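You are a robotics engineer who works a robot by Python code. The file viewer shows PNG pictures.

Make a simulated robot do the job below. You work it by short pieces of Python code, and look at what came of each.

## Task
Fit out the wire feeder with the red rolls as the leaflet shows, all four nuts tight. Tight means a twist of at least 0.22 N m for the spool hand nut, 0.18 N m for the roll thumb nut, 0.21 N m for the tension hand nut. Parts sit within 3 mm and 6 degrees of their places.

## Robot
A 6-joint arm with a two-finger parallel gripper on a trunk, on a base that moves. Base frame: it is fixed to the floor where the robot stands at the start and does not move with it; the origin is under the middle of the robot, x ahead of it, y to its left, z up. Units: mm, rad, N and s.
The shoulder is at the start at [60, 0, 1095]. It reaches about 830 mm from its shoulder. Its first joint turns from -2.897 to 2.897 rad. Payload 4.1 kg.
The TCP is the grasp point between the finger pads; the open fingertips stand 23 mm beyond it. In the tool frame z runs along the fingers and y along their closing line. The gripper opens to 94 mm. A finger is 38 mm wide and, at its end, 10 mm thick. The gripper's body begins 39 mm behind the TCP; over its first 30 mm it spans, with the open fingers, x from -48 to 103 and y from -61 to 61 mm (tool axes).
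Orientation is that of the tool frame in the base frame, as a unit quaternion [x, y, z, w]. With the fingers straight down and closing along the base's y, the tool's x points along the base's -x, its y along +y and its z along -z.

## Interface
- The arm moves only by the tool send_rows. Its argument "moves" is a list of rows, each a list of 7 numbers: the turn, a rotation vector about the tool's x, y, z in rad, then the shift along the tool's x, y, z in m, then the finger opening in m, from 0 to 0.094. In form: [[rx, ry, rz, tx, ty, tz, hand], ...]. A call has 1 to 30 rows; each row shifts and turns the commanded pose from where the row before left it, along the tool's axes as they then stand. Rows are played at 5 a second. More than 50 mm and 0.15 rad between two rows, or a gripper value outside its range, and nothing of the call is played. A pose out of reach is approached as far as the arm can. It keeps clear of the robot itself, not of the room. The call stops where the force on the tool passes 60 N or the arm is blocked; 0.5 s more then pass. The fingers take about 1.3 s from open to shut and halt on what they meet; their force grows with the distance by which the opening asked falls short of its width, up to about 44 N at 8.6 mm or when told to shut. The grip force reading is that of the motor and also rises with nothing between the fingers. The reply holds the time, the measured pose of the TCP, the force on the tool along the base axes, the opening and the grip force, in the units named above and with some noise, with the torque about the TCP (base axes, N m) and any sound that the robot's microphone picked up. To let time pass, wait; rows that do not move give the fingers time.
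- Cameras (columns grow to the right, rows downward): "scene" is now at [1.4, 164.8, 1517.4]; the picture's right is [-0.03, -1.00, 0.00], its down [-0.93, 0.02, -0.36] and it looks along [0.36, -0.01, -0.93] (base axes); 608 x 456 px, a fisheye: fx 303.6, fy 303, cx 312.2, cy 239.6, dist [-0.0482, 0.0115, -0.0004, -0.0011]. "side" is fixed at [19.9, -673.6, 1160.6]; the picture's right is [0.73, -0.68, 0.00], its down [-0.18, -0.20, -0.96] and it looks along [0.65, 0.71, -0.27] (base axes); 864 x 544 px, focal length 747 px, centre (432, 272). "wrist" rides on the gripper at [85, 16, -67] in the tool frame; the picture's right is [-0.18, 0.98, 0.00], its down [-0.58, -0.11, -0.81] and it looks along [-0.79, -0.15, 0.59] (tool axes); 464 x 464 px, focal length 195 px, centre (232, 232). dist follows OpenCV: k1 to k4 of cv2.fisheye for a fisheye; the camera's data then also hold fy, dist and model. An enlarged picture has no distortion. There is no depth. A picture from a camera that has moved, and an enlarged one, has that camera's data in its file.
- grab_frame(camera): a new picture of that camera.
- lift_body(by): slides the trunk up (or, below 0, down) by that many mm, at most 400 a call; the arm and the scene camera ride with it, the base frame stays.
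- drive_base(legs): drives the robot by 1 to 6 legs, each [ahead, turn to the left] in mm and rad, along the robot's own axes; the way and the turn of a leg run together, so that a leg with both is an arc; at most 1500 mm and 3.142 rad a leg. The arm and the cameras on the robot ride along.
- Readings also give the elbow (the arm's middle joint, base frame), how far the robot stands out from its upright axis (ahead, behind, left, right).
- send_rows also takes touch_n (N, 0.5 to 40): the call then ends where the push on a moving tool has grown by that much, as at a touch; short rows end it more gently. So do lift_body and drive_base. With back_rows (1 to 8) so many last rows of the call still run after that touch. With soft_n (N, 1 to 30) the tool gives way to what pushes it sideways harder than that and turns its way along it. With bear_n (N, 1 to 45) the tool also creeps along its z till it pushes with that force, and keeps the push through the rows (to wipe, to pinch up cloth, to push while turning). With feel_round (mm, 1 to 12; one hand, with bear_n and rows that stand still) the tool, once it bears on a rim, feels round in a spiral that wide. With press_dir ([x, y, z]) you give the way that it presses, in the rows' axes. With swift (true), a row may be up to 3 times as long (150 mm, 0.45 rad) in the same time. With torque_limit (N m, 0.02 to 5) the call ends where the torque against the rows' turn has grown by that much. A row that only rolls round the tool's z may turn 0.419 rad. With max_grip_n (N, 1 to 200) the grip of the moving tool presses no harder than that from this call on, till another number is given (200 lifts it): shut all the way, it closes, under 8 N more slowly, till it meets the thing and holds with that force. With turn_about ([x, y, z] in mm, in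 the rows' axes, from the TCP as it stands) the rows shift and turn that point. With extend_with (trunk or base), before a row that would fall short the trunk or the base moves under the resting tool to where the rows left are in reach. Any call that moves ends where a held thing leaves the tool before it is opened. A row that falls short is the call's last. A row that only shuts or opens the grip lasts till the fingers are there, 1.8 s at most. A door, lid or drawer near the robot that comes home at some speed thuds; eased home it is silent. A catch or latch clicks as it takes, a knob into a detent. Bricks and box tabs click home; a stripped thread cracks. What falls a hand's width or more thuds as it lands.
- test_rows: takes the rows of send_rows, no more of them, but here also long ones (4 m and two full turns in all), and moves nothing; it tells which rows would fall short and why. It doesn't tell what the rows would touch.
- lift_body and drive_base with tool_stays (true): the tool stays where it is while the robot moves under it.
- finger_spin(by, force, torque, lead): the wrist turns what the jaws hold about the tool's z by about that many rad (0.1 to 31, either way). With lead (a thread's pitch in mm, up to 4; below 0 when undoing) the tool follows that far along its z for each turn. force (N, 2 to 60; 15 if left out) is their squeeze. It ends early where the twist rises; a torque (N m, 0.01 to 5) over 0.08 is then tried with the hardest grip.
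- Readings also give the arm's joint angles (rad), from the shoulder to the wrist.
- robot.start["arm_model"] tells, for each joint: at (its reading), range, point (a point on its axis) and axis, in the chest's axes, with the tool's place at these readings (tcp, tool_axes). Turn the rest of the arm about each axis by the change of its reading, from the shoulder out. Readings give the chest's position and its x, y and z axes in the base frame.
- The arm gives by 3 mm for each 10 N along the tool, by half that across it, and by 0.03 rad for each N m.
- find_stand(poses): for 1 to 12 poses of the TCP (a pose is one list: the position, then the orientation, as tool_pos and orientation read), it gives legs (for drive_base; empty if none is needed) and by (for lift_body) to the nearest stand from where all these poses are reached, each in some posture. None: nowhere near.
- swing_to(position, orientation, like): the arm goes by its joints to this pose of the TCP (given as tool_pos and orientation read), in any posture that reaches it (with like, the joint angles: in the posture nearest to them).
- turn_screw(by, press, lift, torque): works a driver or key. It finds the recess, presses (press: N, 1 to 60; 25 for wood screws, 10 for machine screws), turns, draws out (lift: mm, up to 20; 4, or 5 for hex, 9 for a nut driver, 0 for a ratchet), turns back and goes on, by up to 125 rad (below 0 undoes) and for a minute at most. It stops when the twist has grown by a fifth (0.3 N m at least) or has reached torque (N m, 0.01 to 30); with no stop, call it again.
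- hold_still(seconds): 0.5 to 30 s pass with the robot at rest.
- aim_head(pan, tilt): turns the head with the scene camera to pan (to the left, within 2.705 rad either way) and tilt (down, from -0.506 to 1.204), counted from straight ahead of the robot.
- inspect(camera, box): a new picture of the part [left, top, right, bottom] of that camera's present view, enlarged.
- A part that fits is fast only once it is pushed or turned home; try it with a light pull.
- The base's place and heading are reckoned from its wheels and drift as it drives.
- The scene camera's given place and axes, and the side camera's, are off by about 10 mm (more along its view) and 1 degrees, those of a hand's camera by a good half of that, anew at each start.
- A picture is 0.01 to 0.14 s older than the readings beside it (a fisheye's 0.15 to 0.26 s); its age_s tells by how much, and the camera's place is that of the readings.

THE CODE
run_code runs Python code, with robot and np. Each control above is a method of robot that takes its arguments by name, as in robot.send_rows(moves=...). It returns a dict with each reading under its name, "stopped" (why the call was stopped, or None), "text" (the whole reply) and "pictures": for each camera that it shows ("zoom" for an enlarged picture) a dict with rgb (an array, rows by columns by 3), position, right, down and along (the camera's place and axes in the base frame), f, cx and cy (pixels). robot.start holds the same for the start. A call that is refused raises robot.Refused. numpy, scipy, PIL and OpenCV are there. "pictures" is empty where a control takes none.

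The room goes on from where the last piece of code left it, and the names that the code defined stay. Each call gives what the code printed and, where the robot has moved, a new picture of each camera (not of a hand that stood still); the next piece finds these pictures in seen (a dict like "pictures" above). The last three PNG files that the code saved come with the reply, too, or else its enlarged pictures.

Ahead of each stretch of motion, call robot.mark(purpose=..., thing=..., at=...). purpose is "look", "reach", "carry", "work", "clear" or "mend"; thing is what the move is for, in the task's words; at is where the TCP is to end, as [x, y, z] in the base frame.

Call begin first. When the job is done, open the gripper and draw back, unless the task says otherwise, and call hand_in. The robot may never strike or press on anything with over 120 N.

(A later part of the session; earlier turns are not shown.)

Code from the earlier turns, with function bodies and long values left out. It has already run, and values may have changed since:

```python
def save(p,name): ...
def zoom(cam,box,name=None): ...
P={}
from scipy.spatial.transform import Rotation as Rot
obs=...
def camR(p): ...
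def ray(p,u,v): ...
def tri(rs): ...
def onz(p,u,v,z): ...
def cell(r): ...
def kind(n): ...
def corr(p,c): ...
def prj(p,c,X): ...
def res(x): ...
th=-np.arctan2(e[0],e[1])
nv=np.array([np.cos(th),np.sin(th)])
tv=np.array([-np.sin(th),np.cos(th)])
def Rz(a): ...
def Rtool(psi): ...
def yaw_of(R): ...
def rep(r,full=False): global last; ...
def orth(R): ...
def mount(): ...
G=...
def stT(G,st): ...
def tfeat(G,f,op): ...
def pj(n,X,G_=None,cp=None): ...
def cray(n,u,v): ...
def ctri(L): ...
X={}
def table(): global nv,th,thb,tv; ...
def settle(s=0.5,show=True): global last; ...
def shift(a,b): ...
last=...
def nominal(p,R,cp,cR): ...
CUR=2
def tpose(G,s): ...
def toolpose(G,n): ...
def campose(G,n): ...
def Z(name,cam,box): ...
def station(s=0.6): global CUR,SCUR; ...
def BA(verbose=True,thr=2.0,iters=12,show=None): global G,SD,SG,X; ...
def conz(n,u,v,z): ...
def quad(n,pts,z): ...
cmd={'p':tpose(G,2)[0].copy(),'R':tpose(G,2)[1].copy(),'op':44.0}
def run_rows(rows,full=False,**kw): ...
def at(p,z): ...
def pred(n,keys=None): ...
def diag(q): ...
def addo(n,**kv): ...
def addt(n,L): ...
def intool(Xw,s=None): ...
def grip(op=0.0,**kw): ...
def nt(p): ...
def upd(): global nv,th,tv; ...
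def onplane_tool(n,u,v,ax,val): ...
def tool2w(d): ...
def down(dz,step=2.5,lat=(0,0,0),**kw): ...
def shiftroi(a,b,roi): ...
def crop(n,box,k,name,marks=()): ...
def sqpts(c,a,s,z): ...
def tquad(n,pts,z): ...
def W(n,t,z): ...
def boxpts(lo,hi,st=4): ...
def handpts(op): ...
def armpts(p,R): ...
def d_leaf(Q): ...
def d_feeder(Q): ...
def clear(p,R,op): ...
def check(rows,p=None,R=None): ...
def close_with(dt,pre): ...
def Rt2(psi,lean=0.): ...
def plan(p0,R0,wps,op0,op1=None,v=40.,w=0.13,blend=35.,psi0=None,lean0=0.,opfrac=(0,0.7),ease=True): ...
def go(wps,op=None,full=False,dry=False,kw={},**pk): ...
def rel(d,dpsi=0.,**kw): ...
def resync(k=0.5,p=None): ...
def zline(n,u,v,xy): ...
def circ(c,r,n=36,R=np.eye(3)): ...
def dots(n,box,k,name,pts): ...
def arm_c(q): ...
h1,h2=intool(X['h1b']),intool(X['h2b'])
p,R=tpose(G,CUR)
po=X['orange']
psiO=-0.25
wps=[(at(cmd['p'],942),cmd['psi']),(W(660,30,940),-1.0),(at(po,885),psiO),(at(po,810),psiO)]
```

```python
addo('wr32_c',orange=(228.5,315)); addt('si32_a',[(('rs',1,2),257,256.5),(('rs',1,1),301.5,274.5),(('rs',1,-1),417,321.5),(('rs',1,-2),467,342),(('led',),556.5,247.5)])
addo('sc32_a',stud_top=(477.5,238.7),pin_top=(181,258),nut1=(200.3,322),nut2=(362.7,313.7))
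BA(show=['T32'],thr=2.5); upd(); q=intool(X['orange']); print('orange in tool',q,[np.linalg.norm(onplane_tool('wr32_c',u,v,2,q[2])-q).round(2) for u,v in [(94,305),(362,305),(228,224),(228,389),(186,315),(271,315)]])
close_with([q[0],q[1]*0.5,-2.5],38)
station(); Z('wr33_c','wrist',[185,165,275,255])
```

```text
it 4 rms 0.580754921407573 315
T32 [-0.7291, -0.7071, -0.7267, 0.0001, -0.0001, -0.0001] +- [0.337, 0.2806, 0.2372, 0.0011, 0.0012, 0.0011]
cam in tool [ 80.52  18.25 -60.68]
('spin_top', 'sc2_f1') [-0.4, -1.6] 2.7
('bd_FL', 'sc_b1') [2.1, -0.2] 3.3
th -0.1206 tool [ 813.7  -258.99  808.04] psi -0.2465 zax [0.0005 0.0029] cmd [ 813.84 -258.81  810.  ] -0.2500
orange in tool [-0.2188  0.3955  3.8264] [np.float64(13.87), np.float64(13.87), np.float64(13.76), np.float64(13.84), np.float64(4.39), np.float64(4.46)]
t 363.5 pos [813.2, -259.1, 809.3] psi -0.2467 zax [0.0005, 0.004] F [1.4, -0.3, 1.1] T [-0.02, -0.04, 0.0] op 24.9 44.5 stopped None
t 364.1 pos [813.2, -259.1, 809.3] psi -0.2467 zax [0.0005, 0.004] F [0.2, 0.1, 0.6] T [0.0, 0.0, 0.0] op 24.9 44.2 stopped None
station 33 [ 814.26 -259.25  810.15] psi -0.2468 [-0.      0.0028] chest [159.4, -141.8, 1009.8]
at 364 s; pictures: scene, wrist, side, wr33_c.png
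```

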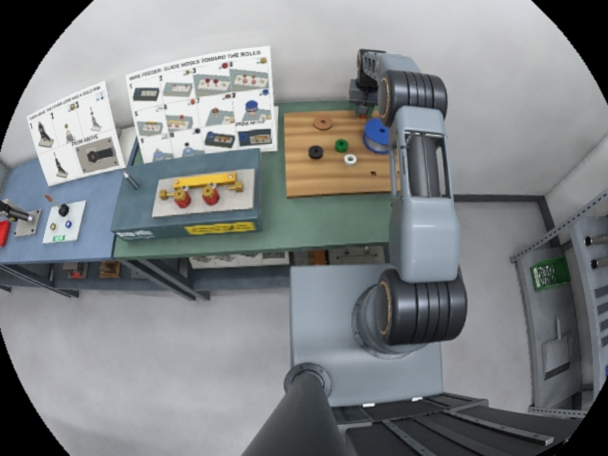

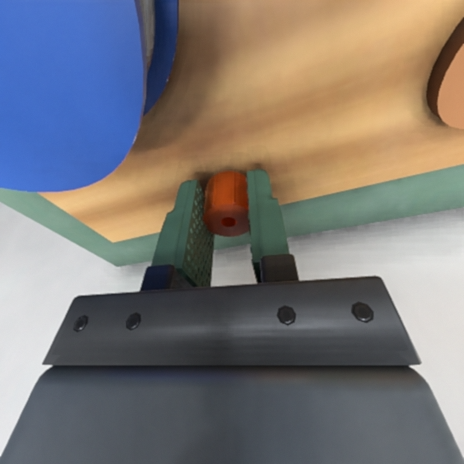

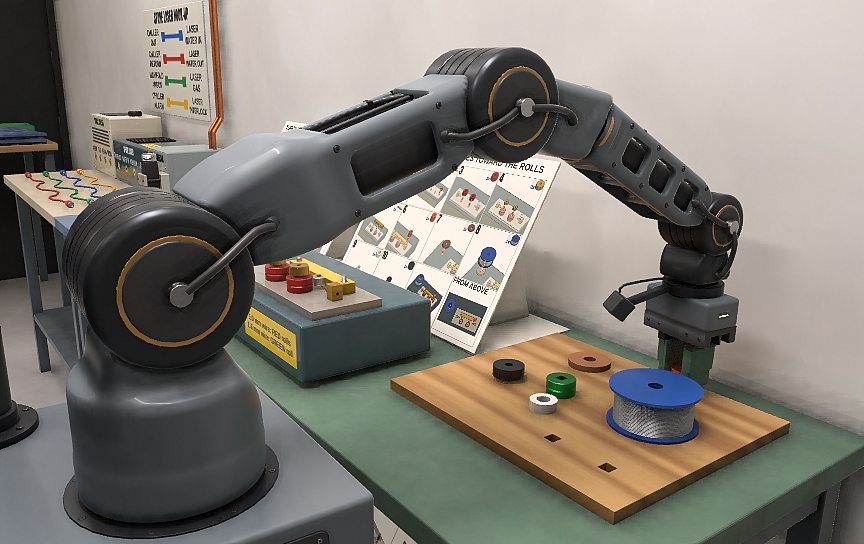

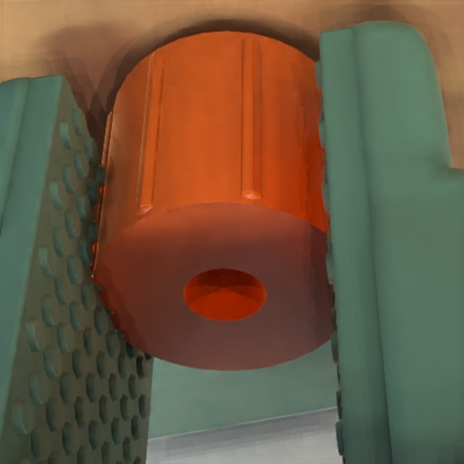

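```python
nO=onplane_tool('wr33_c',225,295,2,5.9); print(nO,onplane_tool('wr33_c',225,295,1,0))
psiN=1.13; tgt=at(X['stud_top']-Rtool(psiN)@nO*np.array([1,1,0]),921.7)
robot.mark(purpose='carry',thing='tension hand nut',at=list(at(tgt,913)))
wps=[(at(cmd['p'],885),psiO),(W(660,40,950),0.55),(at(tgt,950),psiN),(tgt,psiN)]
go(wps,dry=True,v=40,blend=30); go(wps,v=40,blend=30)
station()
Z('wr34_b','wrist',[60,0,360,300]); pred('wr34_b'); Z('wr34_c','wrist',[185,150,275,240]); pred('wr34_c'); Z('si34_a','side',[270,205,414,296]); pred('si34_a')
```

```text
[0.5826 0.1941 5.9   ] [-0.2769  0.      6.6159]
16 {'body': (113.5, 6), 'box': (109.5, 7), 'cam': (127.7, 15), 'fing': (52.7, 15), 'flange': (141.7, 7), 'joint': (150.4, 6), 'link': (129.6, 6)}
every row is in reach
t 367.8 pos [589.4, 123.9, 920.1] psi 1.1288 zax [-0.0072, 0.0002] F [0.2, -0.9, 0.6] T [0.03, 0.0, -0.03] op 24.9 43.3 stopped None
t 368.4 pos [589.5, 123.8, 920.3] psi 1.1288 zax [-0.0072, 0.0002] F [0.5, -0.3, -1.2] T [0.0, 0.02, 0.01] op 24.9 43.7 stopped None
station 34 [590.02 123.71 920.58] psi 1.1282 [-0.0077 -0.0007] chest [159.4, -141.7, 1009.8]
wr34_b pin_top (356.4,407.6); sh1_top (420.5,386.1); sh2_top (399.0,316.3); stud_top (265.5,282.2); pl_BL (342.3,421.6); pl_BR (137.0,180.5); sock2 (298.1,178.0); spin_bot (365.9,435.8); sock1 (395.3,393.9); nut2 (404.1,331.0); nut1 (424.9,398.9); h2c (264.7,319.0)
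wr34_c stud_top (240.6,167.3); h2c (238.1,290.2)
si34_a spin_top (18.7,49.3); pin_top (176.2,313.1); sh1_top (43.7,332.5); sh2_top (175.8,396.1); stud_top (444.5,422.2); pl_BL (167.3,326.5); spin_bot (31.1,312.7); sock1 (24.0,380.9); nut2 (174.4,358.7); nut1 (42.1,296.4); h2c (443.7,332.7); ('rs', 1, -2) (646.6,54.6); ('rs', 1, -1) (567.0,58.0); ('rs', 1, 1) (369.5,66.5); ('rs', 1, 2) (286.9,70.0); ('fs', 1, 1) (330.0,123.9); ('fs', -1, 1) (314.5,106.3); ('pc', 1, -1) (525.7,369.4); ('pc', 1, 1) (407.1,376.9); ('pc', -1, -1) (491.0,329.3); ('pc', -1, 1) (376.2,336.3)
at 368 s; pictures: scene, wrist, side, wr34_b.png, wr34_c.png, si34_a.png
```

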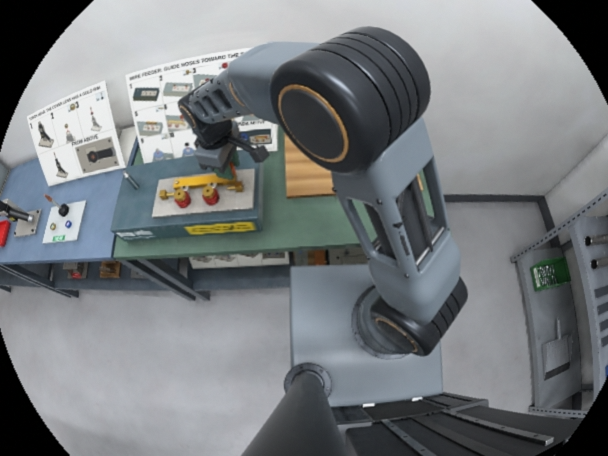

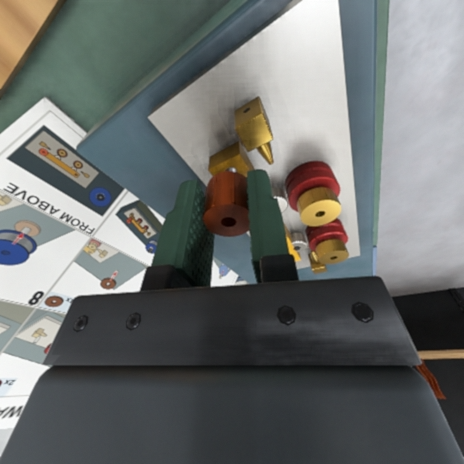

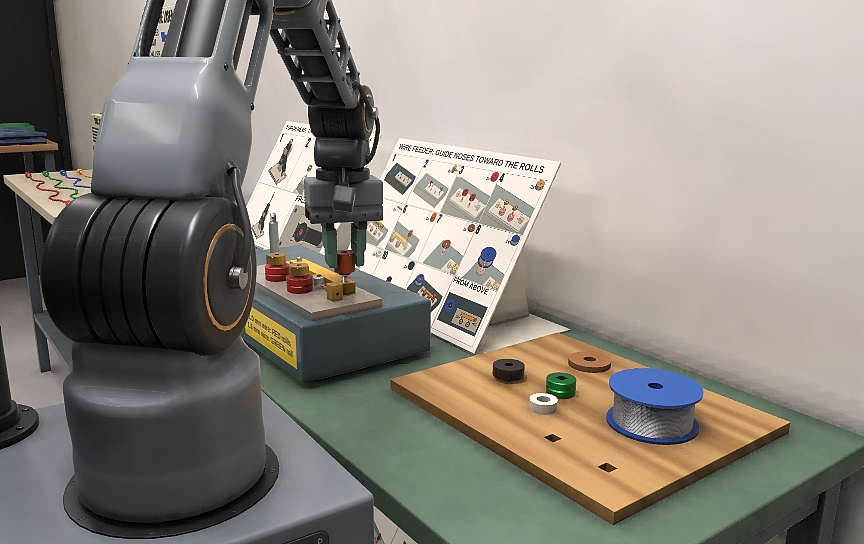

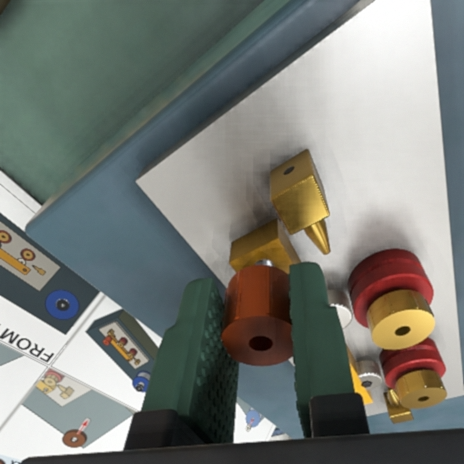

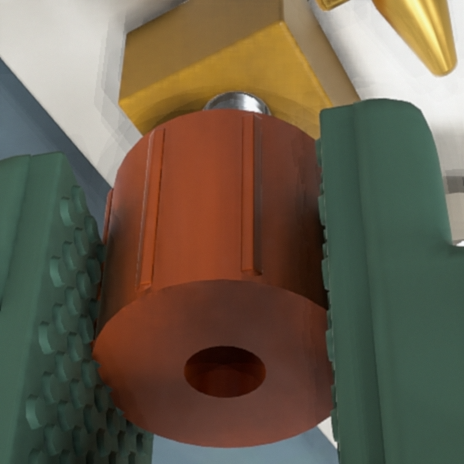

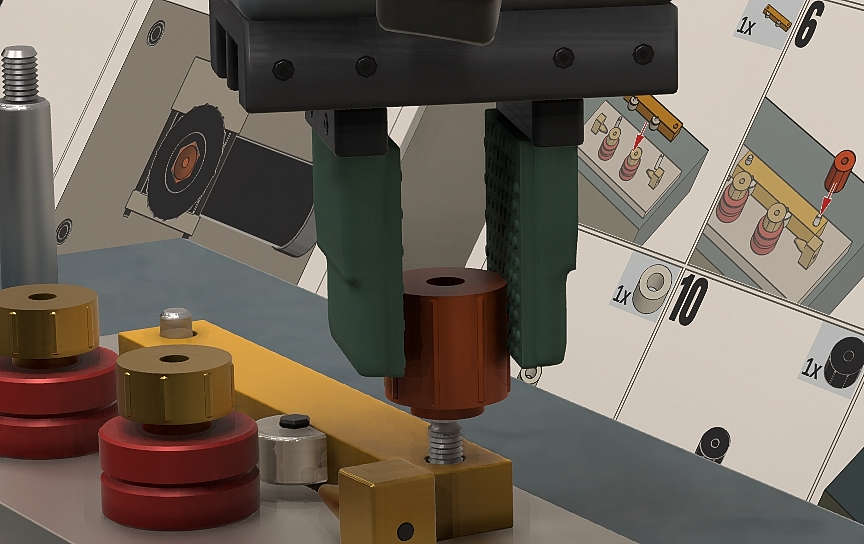

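```python
addt('si34_a',[(('rs',1,2),283.5,69.5),(('rs',1,1),366,66),(('rs',1,-1),563.5,57.5),(('rs',1,-2),643,54)])
addo('wr34_b',pl_BR=(136,181),nut2=(402.5,331),nut1=(423.5,399))
BA(show=['T34'],thr=2.8); upd()
x_,e_=ctri([('wr34_c',225.3,371.7),('si34_a',446,281.3)]); p,R=tpose(G,CUR); print('nut hole',intool(x_),e_,'stud in tool',intool(X['stud_top']))
def pitch(n,xy,z0,z1,r):
    zs=np.arange(z0,z1,0.05); o,_=campose(G,n); d=at(o,0)-at(xy,0); d/=np.linalg.norm(d)
    from scipy.ndimage import map_coordinates
    uv=pj(n,np.array([at(xy,z)+d*r for z in zs])); g=np.asarray(P[n]['rgb'],float).mean(2); s=map_coordinates(g,[uv[:,1]-.5,uv[:,0]-.5],order=1); s=(s-s.mean())*np.hanning(len(s))
    ps=np.arange(0.7,2.2,0.01); return ps[np.argmax([abs((s*np.exp(2j*np.pi*zs/q)).sum()) for q in ps])].round(2)
print('pitch stud',pitch('si_f1',X['stud_top'],859,880,4),'shaft',pitch('si_f1',X['sh2_top'],874,883,3),'spindle',pitch('si_f1',X['spin_top'],907,919,5))
dots('si34_a',(380,255,520,475),4,'a.png',np.vstack([circ(x_,13.8),circ(X['stud_top'],3,16),circ(at(X['stud_top'],873),4.5,16)]))
```

```text
it 4 rms 0.5750965522622599 322
T34 [-0.6478, 0.237, 0.1496, -0.0004, -0.0003, -0.0001] +- [0.2066, 0.2514, 0.1969, 0.001, 0.001, 0.0011]
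cam in tool [ 80.51  18.25 -60.68]
('bd_FL', 'sc_b1') [2.1, -0.2] 3.3
th -0.1206 tool [589.37 123.94 920.73] psi 1.1281 zax [-0.0074 -0.001 ] cmd [588.84 124.85 921.7 ] 1.1300
nut hole [-0.0641  0.0018  6.5358] [np.float64(0.0724874625075167), np.float64(0.0724874625075027)] stud in tool [-0.1741  0.7815 39.265 ]
pitch stud 1.25 shaft 1.0 spindle 1.5
at 368 s; pictures: a.png
```

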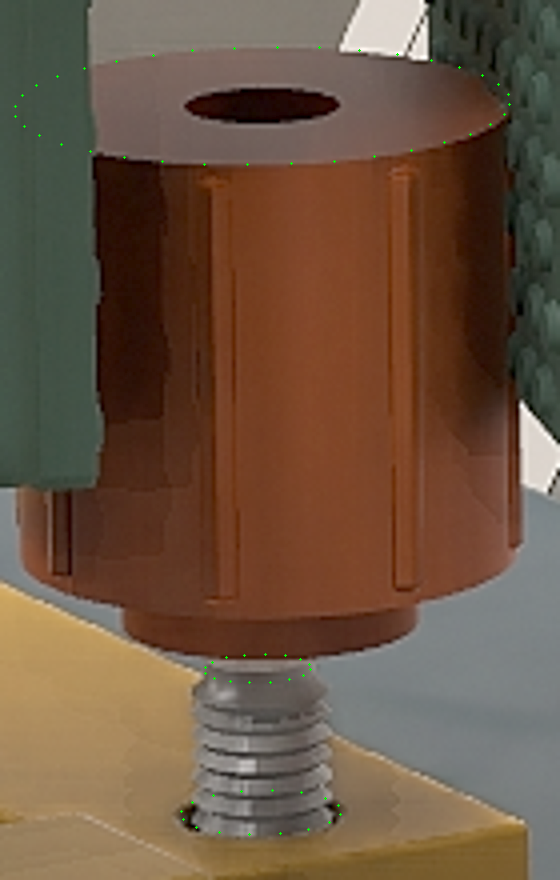

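```python
def believe_tilt(zx,zy):
    # tell the planner that the commanded tool z leans by (zx, zy); the next planned move takes it out
    cmd['R']=Rot.from_rotvec([zy,-zx,0]).as_matrix()@Rtool(cmd['psi'])
believe_tilt(-0.005,0.0); print(cmd['R'][:2,2])
rel([-0.8,0.42,-1.2],v=5,ease=False)
r=down(11,step=1,touch_n=4)
station(); Z('si35_a','side',[270,205,414,296]); pred('si35_a')
```

```text
[-0.005  0.   ]
t 368.8 pos [588.0, 123.3, 919.4] psi 1.1272 zax [0.0021, -0.0034] F [-0.2, 0.6, -0.1] T [0.02, -0.02, 0.0] op 24.9 44.1 stopped None
t 370.6 pos [587.7, 124.0, 913.7] psi 1.1289 zax [-0.0006, -0.0028] F [1.5, -1.0, 1.2] T [0.0, -0.01, -0.01] op 24.9 44.1 stopped stopped in row 6: the force on the tool changed by as much as was asked; the commanded pose now lies on the row's line, as far along as the tool got
time: 370.6
tool_pos: [587.7, 124.0, 913.7]
orientation: [-0.535, 0.845, -0.001, -0.001]
wrist_force: [1.5, -1.0, 1.2]
ft_torque: [0.0, -0.01, -0.01]
opening: 24.9
grip_force: 44.1
joint angles: [-0.803, 0.468, 0.0, 1.773, -0.003, 0.902, -0.482]
elbow: [359.3, -47.9, 1268.3]
joints allow a turn about the tool's z of: [3.491, -2.443]
trunk travel left (down, up): [-440.0, 150.0]
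robot x, y, heading: [161.8, -142.2, -0.158]
stands out: [436.0, 258.0, 387.0, 268.0]
chest position: [159.6, -141.9, 1009.8]
chest axes: [[0.9875, -0.1575, -0.0001], [0.1575, 0.9875, 0.0], [0.0001, 0.0, 1.0]]
head pan, tilt: [-0.024, 1.201]
stopped in row 6: the force on the tool changed by as much as was asked; the commanded pose now lies on the row's line, as far along as the tool got
t 371.2 pos [587.7, 124.0, 913.7] psi 1.1289 zax [-0.0006, -0.0028] F [2.2, -1.0, -0.4] T [-0.01, 0.02, 0.0] op 24.9 43.9 stopped None
station 35 [588.87 124.59 914.69] psi 1.1284 [ 0.0014 -0.0028] chest [159.6, -141.9, 1009.8]
si35_a spin_top (18.7,49.3); pin_top (176.2,313.1); sh1_top (43.7,332.5); sh2_top (175.8,396.1); stud_top (444.5,422.2); pl_BL (167.3,326.5); spin_bot (31.2,312.7); sock1 (24.0,381.0); nut2 (174.3,358.7); nut1 (42.1,296.4); h2c (443.7,332.7); ('rs', 1, -2) (638.2,79.9); ('rs', 1, -1) (558.6,84.2); ('rs', 1, 1) (361.3,94.9); ('rs', 1, 2) (278.8,99.3); ('fs', 1, 1) (322.6,151.8); ('fs', -1, 1) (307.2,133.6); ('pc', 1, -1) (520.3,394.6); ('pc', 1, 1) (401.9,403.4); ('pc', -1, -1) (485.9,353.4); ('pc', -1, 1) (371.2,361.6)
at 371 s; pictures: scene, wrist, side, si35_a.png
```

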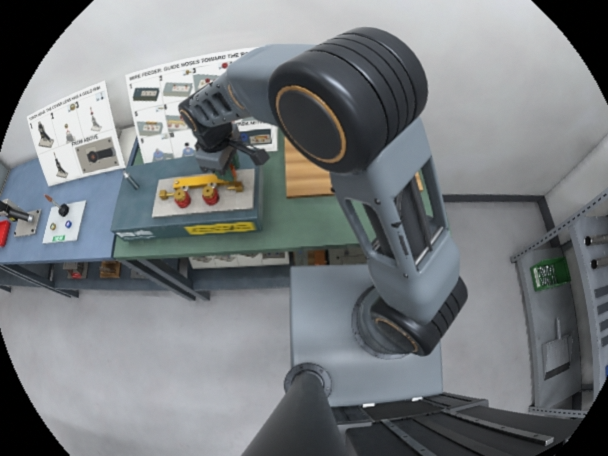

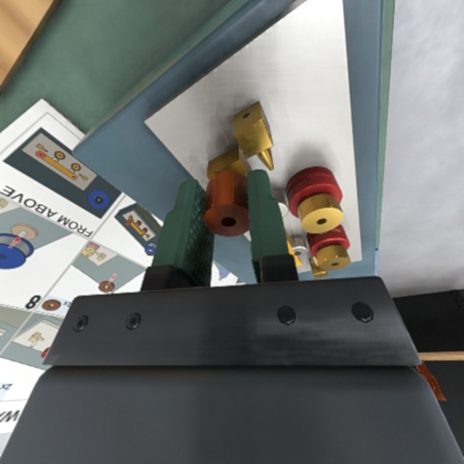

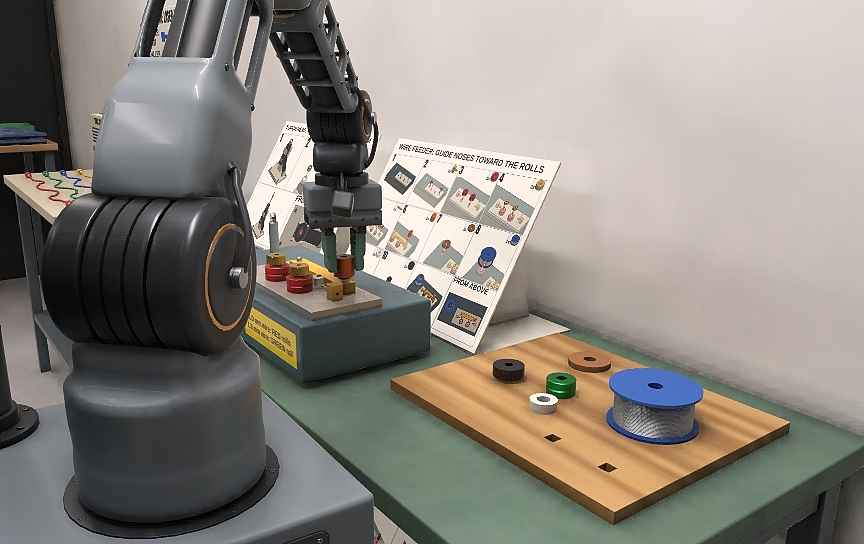

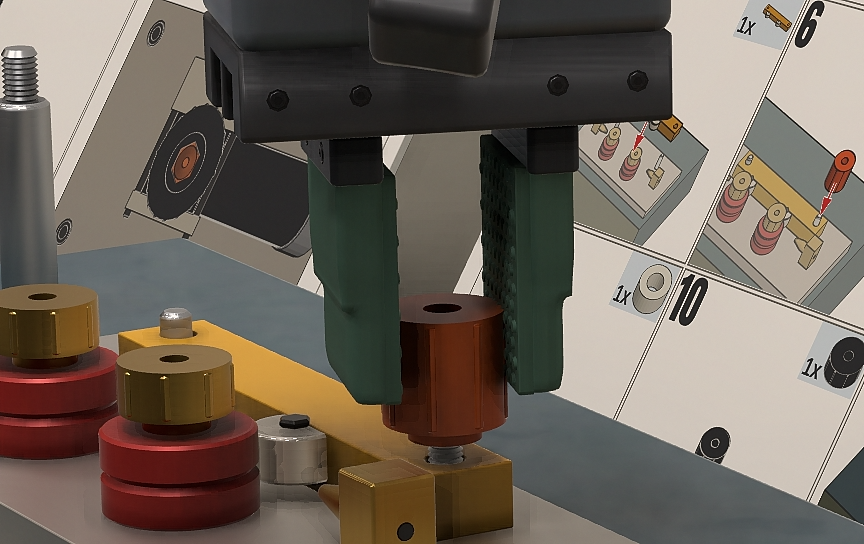

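```python
robot.mark(purpose='work',thing='tension hand nut',at=list(at(X['stud_top'],909)))
down(0.4,lat=(0.35,-0.15,0))
r=robot.finger_spin(by=31,force=15,torque=0.30,lead=1.25); rep(r); print(r['text'].split('head pan')[-1])
station(); Z('si36_a','side',[270,205,414,296]); Z('wr36_c','wrist',[185,150,275,240])
```

```text
t 371.4 pos [587.7, 124.0, 913.7] psi 1.1289 zax [-0.0006, -0.0028] F [1.8, -2.2, 0.8] T [0.0, 0.0, -0.02] op 24.9 44.4 stopped None
t 431.7 pos [588.0, 124.3, 909.5] psi -2.0144 zax [-0.0031, -0.0138] F [-0.3, -0.6, 0.3] T [0.02, -0.01, -0.01] op 39.3 0.1 stopped None
, tilt: [-0.024, 1.201]
fingers rolled: 18.85
strokes: 7
t 432.3 pos [588.0, 124.3, 909.5] psi -2.0144 zax [-0.0031, -0.0138] F [-0.7, 0.3, -0.1] T [0.0, 0.0, -0.02] op 39.3 0.1 stopped None
station 36 [588.29 123.97 910.26] psi -2.0156 [-0.0031 -0.0137] chest [159.4, -141.7, 1009.8]
at 432 s; pictures: scene, wrist, side, si36_a.png, wr36_c.png
```

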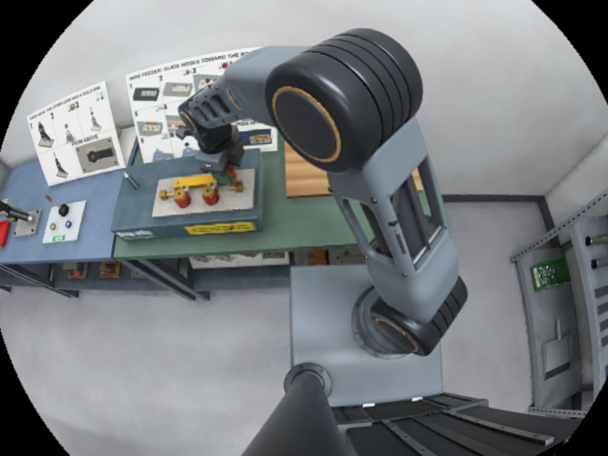

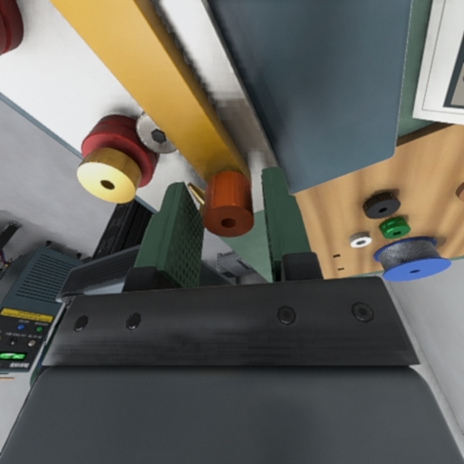

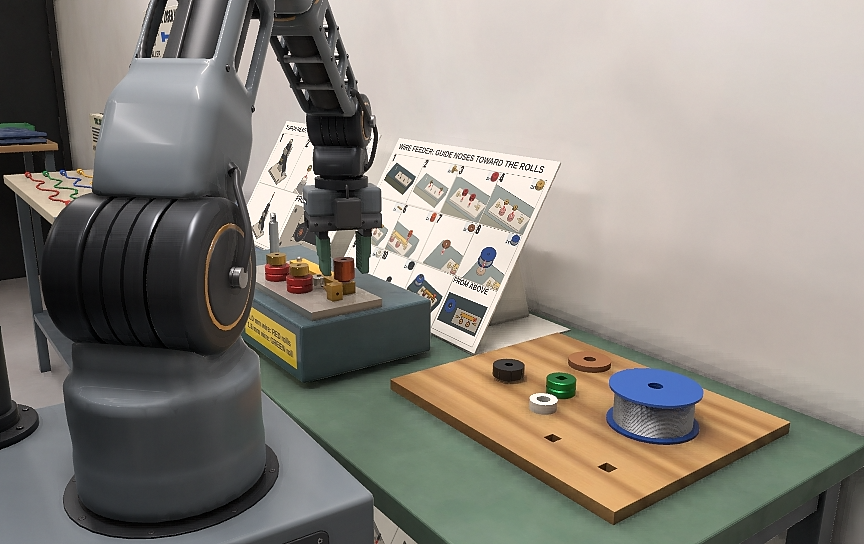

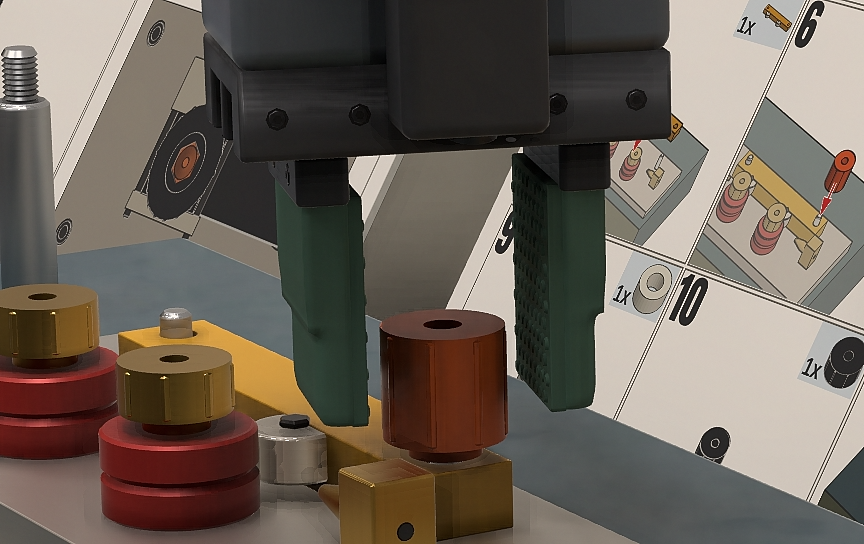

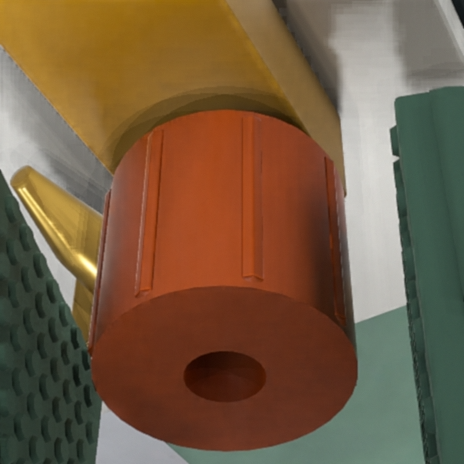

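```python
r=robot.finger_spin(by=16,force=15,torque=0.30,lead=1.25); rep(r); print(r['text'].split('head pan')[-1])
station(); Z('si37_a','side',[270,205,414,296]); Z('wr37_c','wrist',[185,150,275,240])
```

```text
t 475.4 pos [588.2, 125.5, 907.7] psi 0.6574 zax [-0.0075, -0.0089] F [0.6, -0.2, -0.2] T [0.01, 0.02, -0.01] op 40.7 0.1 stopped the twist at the wrist rose to the torque asked for
time: 475.4
tool_pos: [588.2, 125.5, 907.7]
orientation: [-0.323, 0.947, -0.003, -0.005]
wrist_force: [0.6, -0.2, -0.2]
mean force: [0.08, 0.02, 0.0]
ft_torque: [0.01, 0.02, -0.01]
opening: 40.7
grip_force: 0.1
joint angles: [-0.801, 0.487, 0.0, 1.765, -0.002, 0.902, -0.012]
elbow: [362.1, -42.7, 1270.2]
trunk travel left (down, up): [-440.0, 150.0]
robot x, y, heading: [161.8, -142.2, -0.157]
stands out: [438.0, 258.0, 389.0, 268.0]
chest position: [159.4, -141.7, 1009.8]
chest axes: [[0.9876, -0.1573, 0.0], [0.1573, 0.9876, -0.0001], [0.0, 0.0001, 1.0]]
head pan, tilt: [-0.024, 1.201]
fingers rolled: 6.353
strokes: 5
stopped: the twist at the wrist rose to the torque asked for
, tilt: [-0.024, 1.201]
fingers rolled: 6.353
strokes: 5
stopped: the twist at the wrist rose to the torque asked for
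t 475.9 pos [588.2, 125.5, 907.8] psi 0.6574 zax [-0.0075, -0.0089] F [-0.3, -0.2, 0.4] T [0.0, 0.01, -0.01] op 40.7 0.1 stopped None
station 37 [589.06 125.66 907.85] psi 0.6565 [-0.0085 -0.0088] chest [159.4, -141.7, 1009.8]
at 476 s; pictures: scene, wrist, side, si37_a.png, wr37_c.png
```

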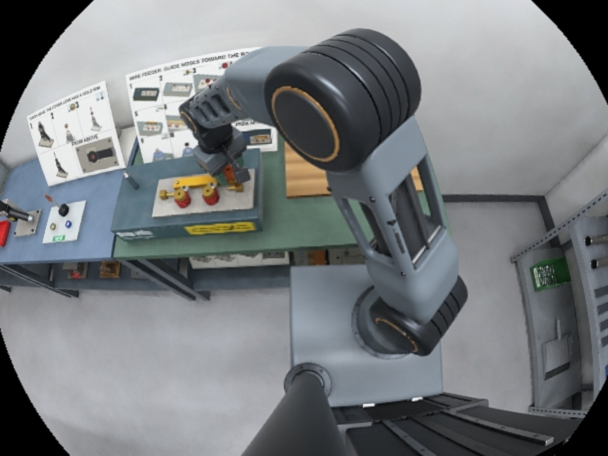

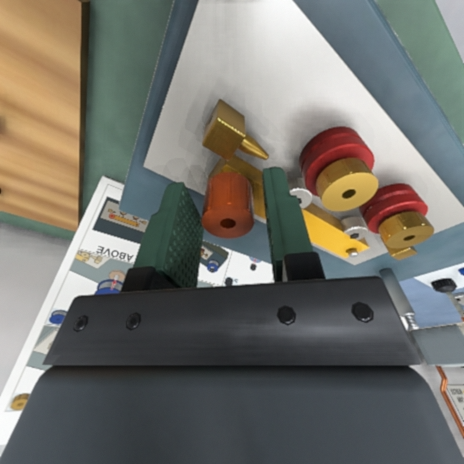

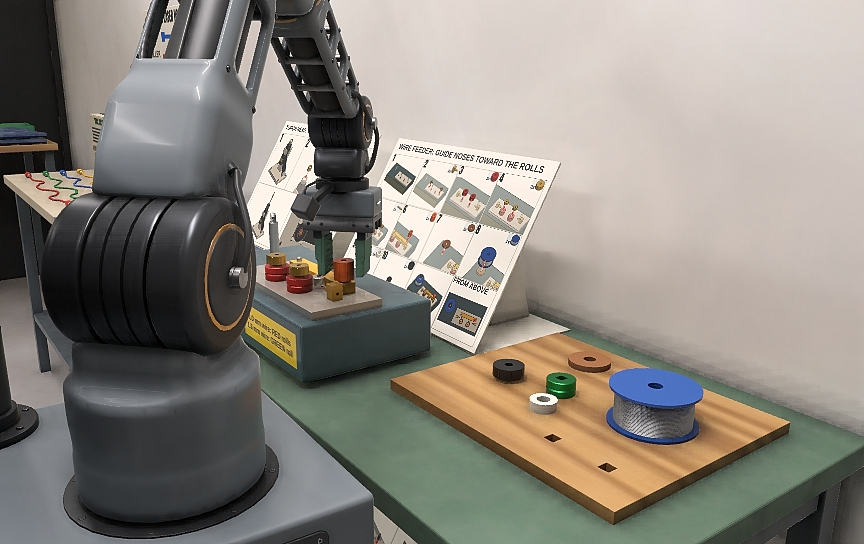

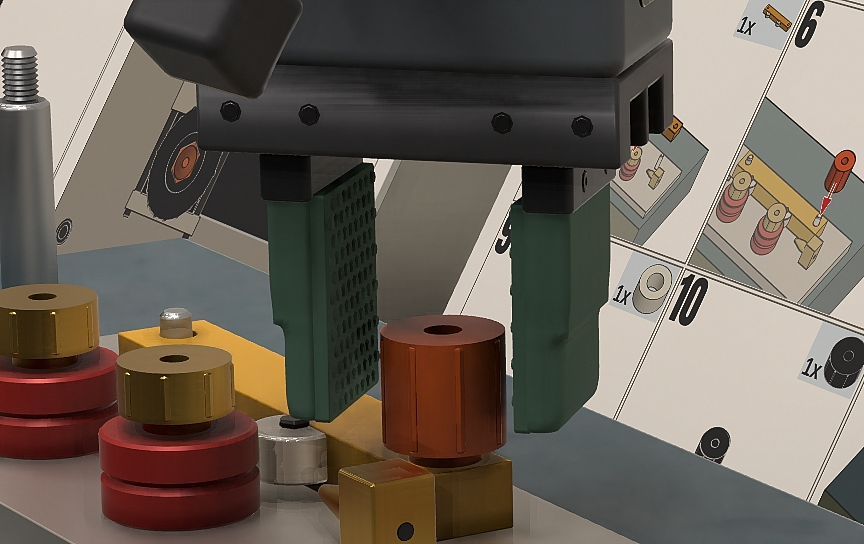

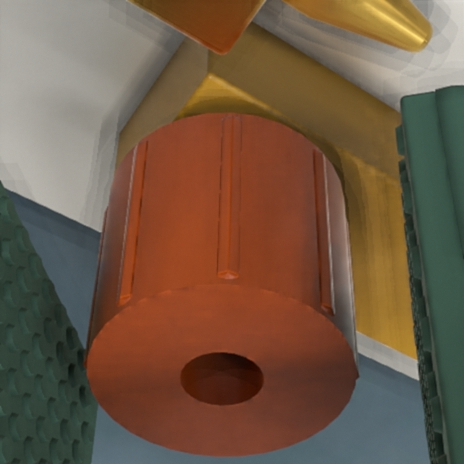

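```python
def radii(n,c,z,pts): return [round(float(np.linalg.norm((conz(n,u,v,z)-c)[:2])),2) for u,v in pts]
for k in ('spool','brown','white','black','spin_top','spin_bot','bd_FL'): print(k,X[k],nt(X[k]))
print('spool flange',radii('si_b4',X['spool'],X['spool'][2],[(38.5,135),(447.5,183),(200,79),(300,241)]),radii('sc2_b2',X['spool'],X['spool'][2],[(163.5,205),(250,136),(285,297)]),'hole',radii('si_b4',X['spool'],X['spool'][2],[(206.5,152),(274,157)]))
print('spool lower flange',radii('si_b4',X['spool'],777,[(27,285),(430,340)]))
print('brown',radii('si_b2',X['brown'],X['brown'][2],[(469.5,226),(726,241),(560,232),(635.5,235)]))
print('white',radii('si_b2',X['white'],X['white'][2],[(238,470),(406,477),(279,471),(365.5,474)]))
print('black',radii('si_b1',X['black'],X['black'][2],[(647,204),(837,212),(717,206),(767,207)]))
print('spindle',[zline('si_f1',u,v,X['spin_top']) for u,v in [(245,87),(302,87),(272,85),(253,40),(288,40)]])
print('feeder top',zline('si_f1',282,296,X['spin_top']))
print('feeder corners',[nt(conz('sc2_f1',u,v,845.8)) for u,v in [(127,158),(39,501)]])
```

```text
spool [ 710.102  -280.9583  818.8341] [ 738.75 -193.48  818.83]
brown [ 798.7059 -133.5261  782.1963] [808.97 -36.46 782.2 ]
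white [ 647.6663 -176.5887  786.1237] [664.21 -97.39 786.12]
black [685.2159 -90.2811 792.0616] [691.1   -7.19 792.06]
spin_top [645.0244 394.4084 920.3484] [592.89 469.15 920.35]
spin_bot [645.0304 394.4109 845.7078] [592.89 469.15 845.71]
bd_FL [569.9872   5.8477 773.7734] [565.14  74.38 773.77]
spool flange [50.15, 49.9, 49.88, 50.17] [49.63, 49.44, 48.93] hole [8.31, 8.36]
spool lower flange [50.13, 49.97]
brown [28.18, 27.9, 8.36, 8.24]
white [16.09, 16.11, 8.2, 8.42]
black [20.15, 19.95, 5.34, 5.23]
spindle [(np.float64(905.05), 7.38), (np.float64(904.54), 7.98), (np.float64(905.36), 0.09), (np.float64(918.1), 4.62), (np.float64(917.81), 4.79)]
feeder top (np.float64(845.37), 0.08)
feeder corners [array([670.22, 532.6 , 845.8 ]), array([474.32, 531.91, 845.8 ])]
at 476 s; pictures: none, as the robot has not moved
```

```python
resync(1.0)
robot.mark(purpose='clear',thing='tension hand nut',at=[643,-158,990])
wps=[(at(cmd['p'],975),cmd['psi']),([643,-158,990],0.3)]
go(wps,op=70,dry=True,v=40,blend=40,opfrac=(0.3,1.0)); go(wps,op=70,v=40,blend=40,opfrac=(0.3,1.0))
print(last['robot x, y, heading'],last['chest position'],last['stands out'])
# simulate the legs in bench coordinates: base corners against the bench legs (n=458)
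legs=[[-135,0],[0,1.337],[132,0],[60*1.3,-1.3],[35,0]]
c=nt(np.array(last['chest position'],float))[:2]; h=-0.1573-th; mx=0
for a,t_ in legs:
    for i in range(20):
        h+=t_/40; c=c+a/20*np.array([np.cos(h),np.sin(h)]); h+=t_/40
        mx=max(mx,max(c[0]+sx*255*np.cos(h)-sy*230*np.sin(h) for sx in(1,-1) for sy in(1,-1)))
    print(c.round(1),round(h,3),round(mx))
```

```text
11 {'body': (107.0, 0), 'box': (109.8, 0), 'cam': (121.1, 0), 'fing': (45.1, 0), 'flange': (158.9, 0), 'joint': (202.4, 0), 'link': (173.8, 0)}
every row is in reach
t 478.6 pos [640.7, -159.4, 990.6] psi 0.2991 zax [-0.0003, 0.002] F [-0.6, 0.7, 0.0] T [-0.07, -0.01, 0.04] op 69.7 0.0 stopped None
[161.8, -142.2, -0.158] [159.4, -141.8, 1009.8] [527.0, 258.0, 277.0, 268.0]
[  40.4 -116.6] -0.037 432
[  40.4 -116.6] 1.3 432
[75.7 10.6] 1.3 432
[133.5  54.5] 0.0 440
[168.5  54.5] 0.0 440
at 479 s; pictures: scene, wrist, side
```

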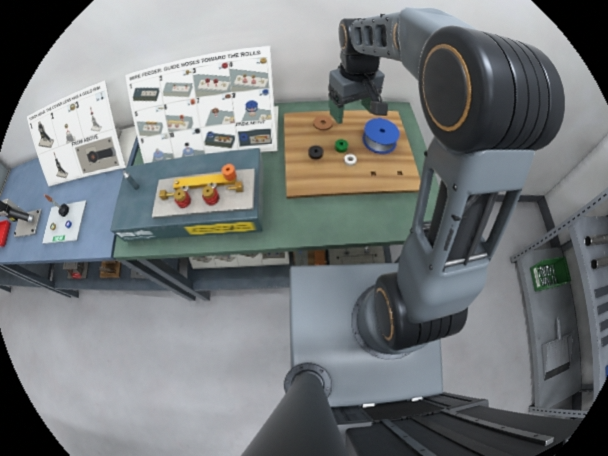

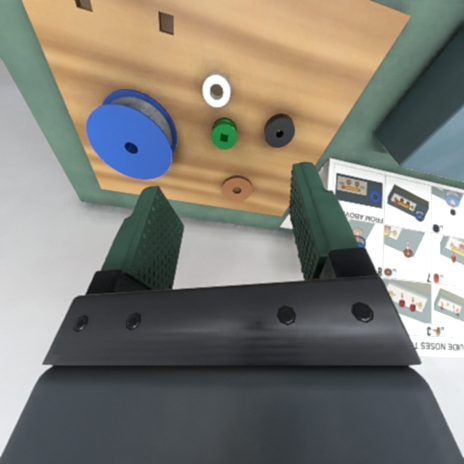

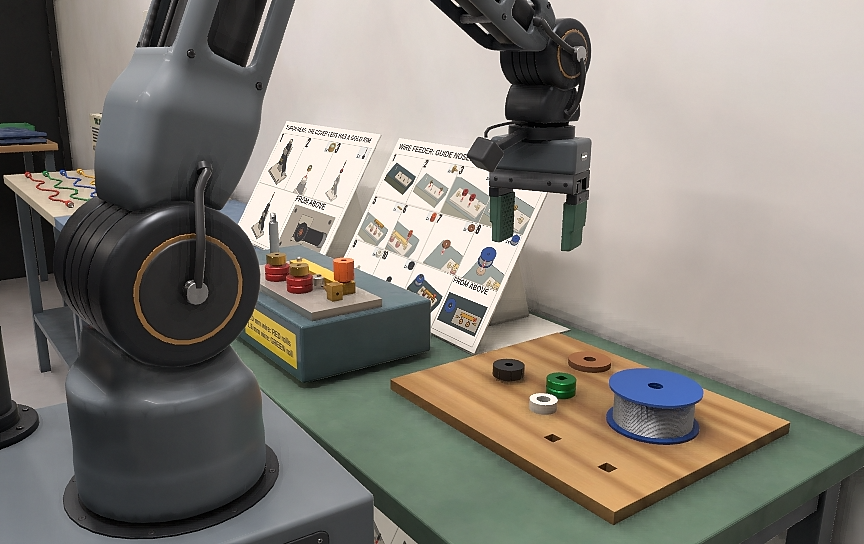

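```python
robot.mark(purpose='reach',thing='brown brake washer',at=list(at(X['brown'],800)))
r=robot.drive_base(legs=legs); rep(r,True)
STAND=2; G['st2']=np.zeros(3); G['S2']=np.zeros(6); SCUR='S2'
station(1.2)
```

```text
t 488.3 pos [651.1, 34.5, 990.6] psi 0.3336 zax [-0.0003, 0.002] F [0.7, 0.1, 0.3] T [-0.02, -0.04, 0.02] op 69.7 0.1 stopped None
time: 488.3
tool_pos: [651.1, 34.5, 990.6]
orientation: [-0.166, 0.986, 0.001, 0.0]
wrist_force: [0.7, 0.1, 0.3]
ft_torque: [-0.02, -0.04, 0.02]
opening: 69.7
grip_force: 0.1
joint angles: [-0.138, 0.244, 0.0, 1.847, 0.0, 1.051, -0.318]
elbow: [343.5, 29.5, 1303.5]
trunk travel left (down, up): [-440.0, 150.0]
robot x, y, heading: [169.7, 34.0, -0.126]
stands out: [527.0, 259.0, 277.0, 268.0]
chest position: [171.9, 35.5, 1010.3]
chest axes: [[0.9924, -0.1231, 0.0], [0.1231, 0.9924, -0.0001], [0.0, 0.0001, 1.0]]
head pan, tilt: [-0.024, 1.201]
t 489.5 pos [651.1, 34.3, 990.6] psi 0.3336 zax [-0.0003, 0.002] F [-0.3, 0.3, 0.0] T [-0.01, -0.03, 0.0] op 69.7 0.0 stopped None
station 38 [651.73  33.93 991.05] psi 0.3327 [-0.0001  0.0003] chest [171.9, 35.5, 1010.3]
at 490 s; pictures: scene, wrist, side
```

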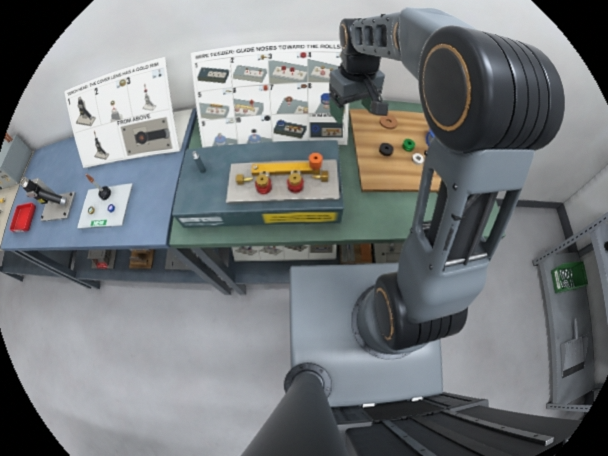

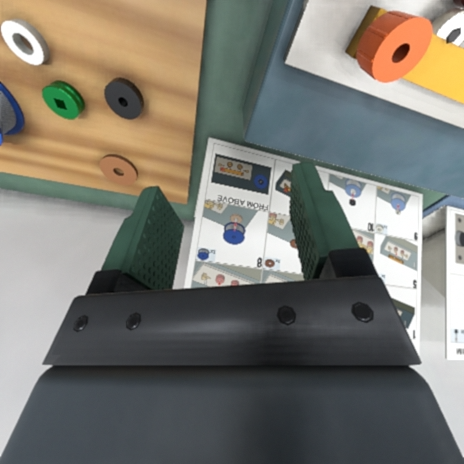

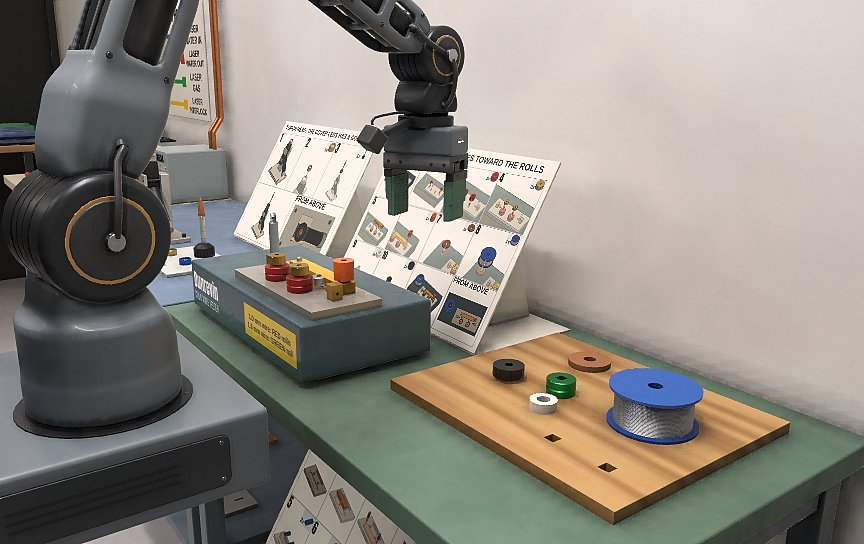

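```python
KS=['pl_FL','pl_BL','pl_FR','pl_BR','nut1','nut2','spin_top','spin_bot','white','green','black','brown','spool','bd_FL','bd_BL','pin_top']
Z('sc38_a','scene',[185,140,345,215]); pred('sc38_a',KS); Z('wr38_a','wrist',[0,10,200,210]); pred('wr38_a',KS); Z('si38_a','side',[350,125,510,226]); pred('si38_a',['spool'])
```

```text
sc38_a pl_FL (183.0,402.1); pl_BL (195.6,263.0); pl_FR (583.1,391.7); pl_BR (572.9,254.3); nut1 (311.6,323.4); nut2 (427.5,320.4); spin_top (42.8,208.0); spin_bot (87.2,282.6); pin_top (285.7,277.1); ('fs', 1, 1) (579.6,31.3); ('fs', -1, 1) (560.8,6.1); ('pc', 1, 1) (601.2,113.6); ('pc', -1, 1) (568.9,69.2)
wr38_a white (59.9,89.2); green (144.9,225.9); black (289.0,220.7); brown (278.1,380.0); bd_BL (434.9,453.0)
si38_a ('rs', 1, -2) (501.2,219.2); ('rs', 1, -1) (431.7,213.8); ('rs', 1, 1) (267.4,201.1); ('rs', 1, 2) (201.9,196.0); ('fs', 1, -1) (574.4,282.6); ('fs', -1, -1) (612.4,272.1); ('pc', 1, -1) (497.6,522.5); ('pc', 1, 1) (232.8,491.9); ('pc', -1, -1) (569.2,495.5); ('pc', -1, 1) (310.5,466.7); ('led',) (579.0,93.7)
at 490 s; pictures: sc38_a.png, wr38_a.png, si38_a.png
```

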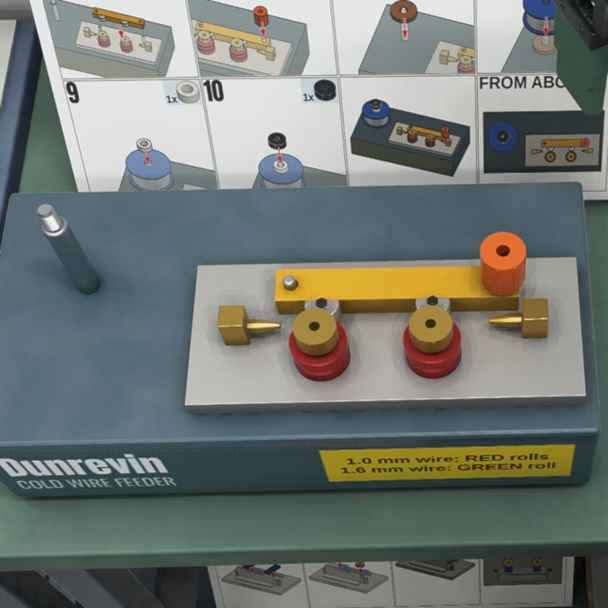

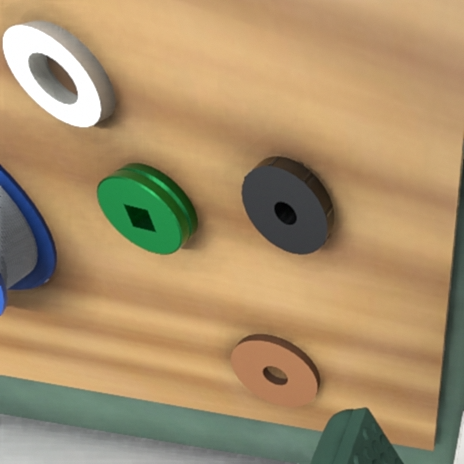

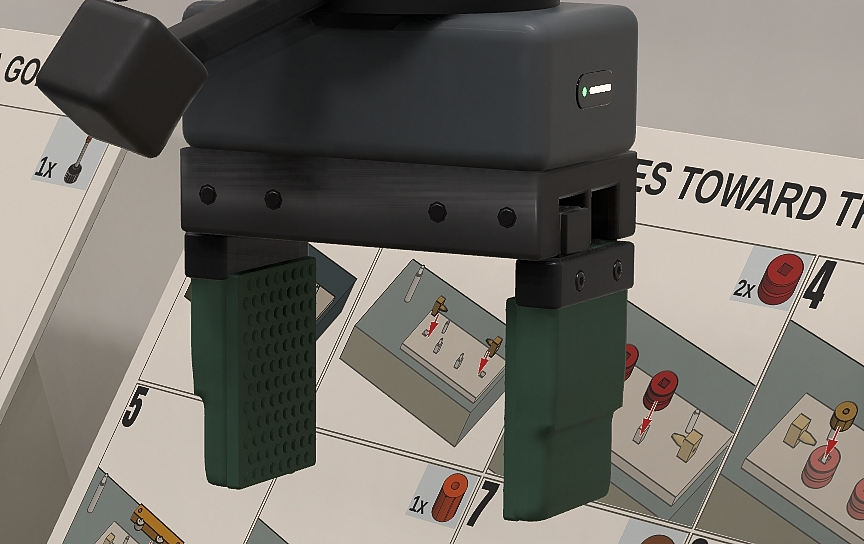

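```python
Z('sc38_b','scene',[180,135,270,215]); pred('sc38_b',KS); Z('sc38_c','scene',[345,105,435,195]); pred('sc38_c',KS); Z('sc38_d','scene',[270,140,350,215]); pred('sc38_d',KS)
```

```text
sc38_b pl_FL (342.7,485.9); pl_BL (363.4,257.0); nut1 (554.3,356.4); spin_top (111.9,166.5); spin_bot (184.9,289.3); pin_top (511.7,280.2)
sc38_c white (444.4,369.8); green (395.3,279.0); black (251.3,320.2); brown (274.7,145.6); bd_FL (99.2,572.4); bd_BL (40.8,81.8); ('rs', 1, 1) (73.2,13.0); ('rs', 1, 2) (25.2,32.1); ('pc', 1, -1) (169.5,110.8); ('pc', 1, 1) (0.8,180.6); ('pc', -1, -1) (116.0,43.2)
sc38_d pl_FR (516.5,462.6); pl_BR (495.0,173.1); nut2 (188.6,312.3)
at 490 s; pictures: sc38_b.png, sc38_c.png, sc38_d.png
```

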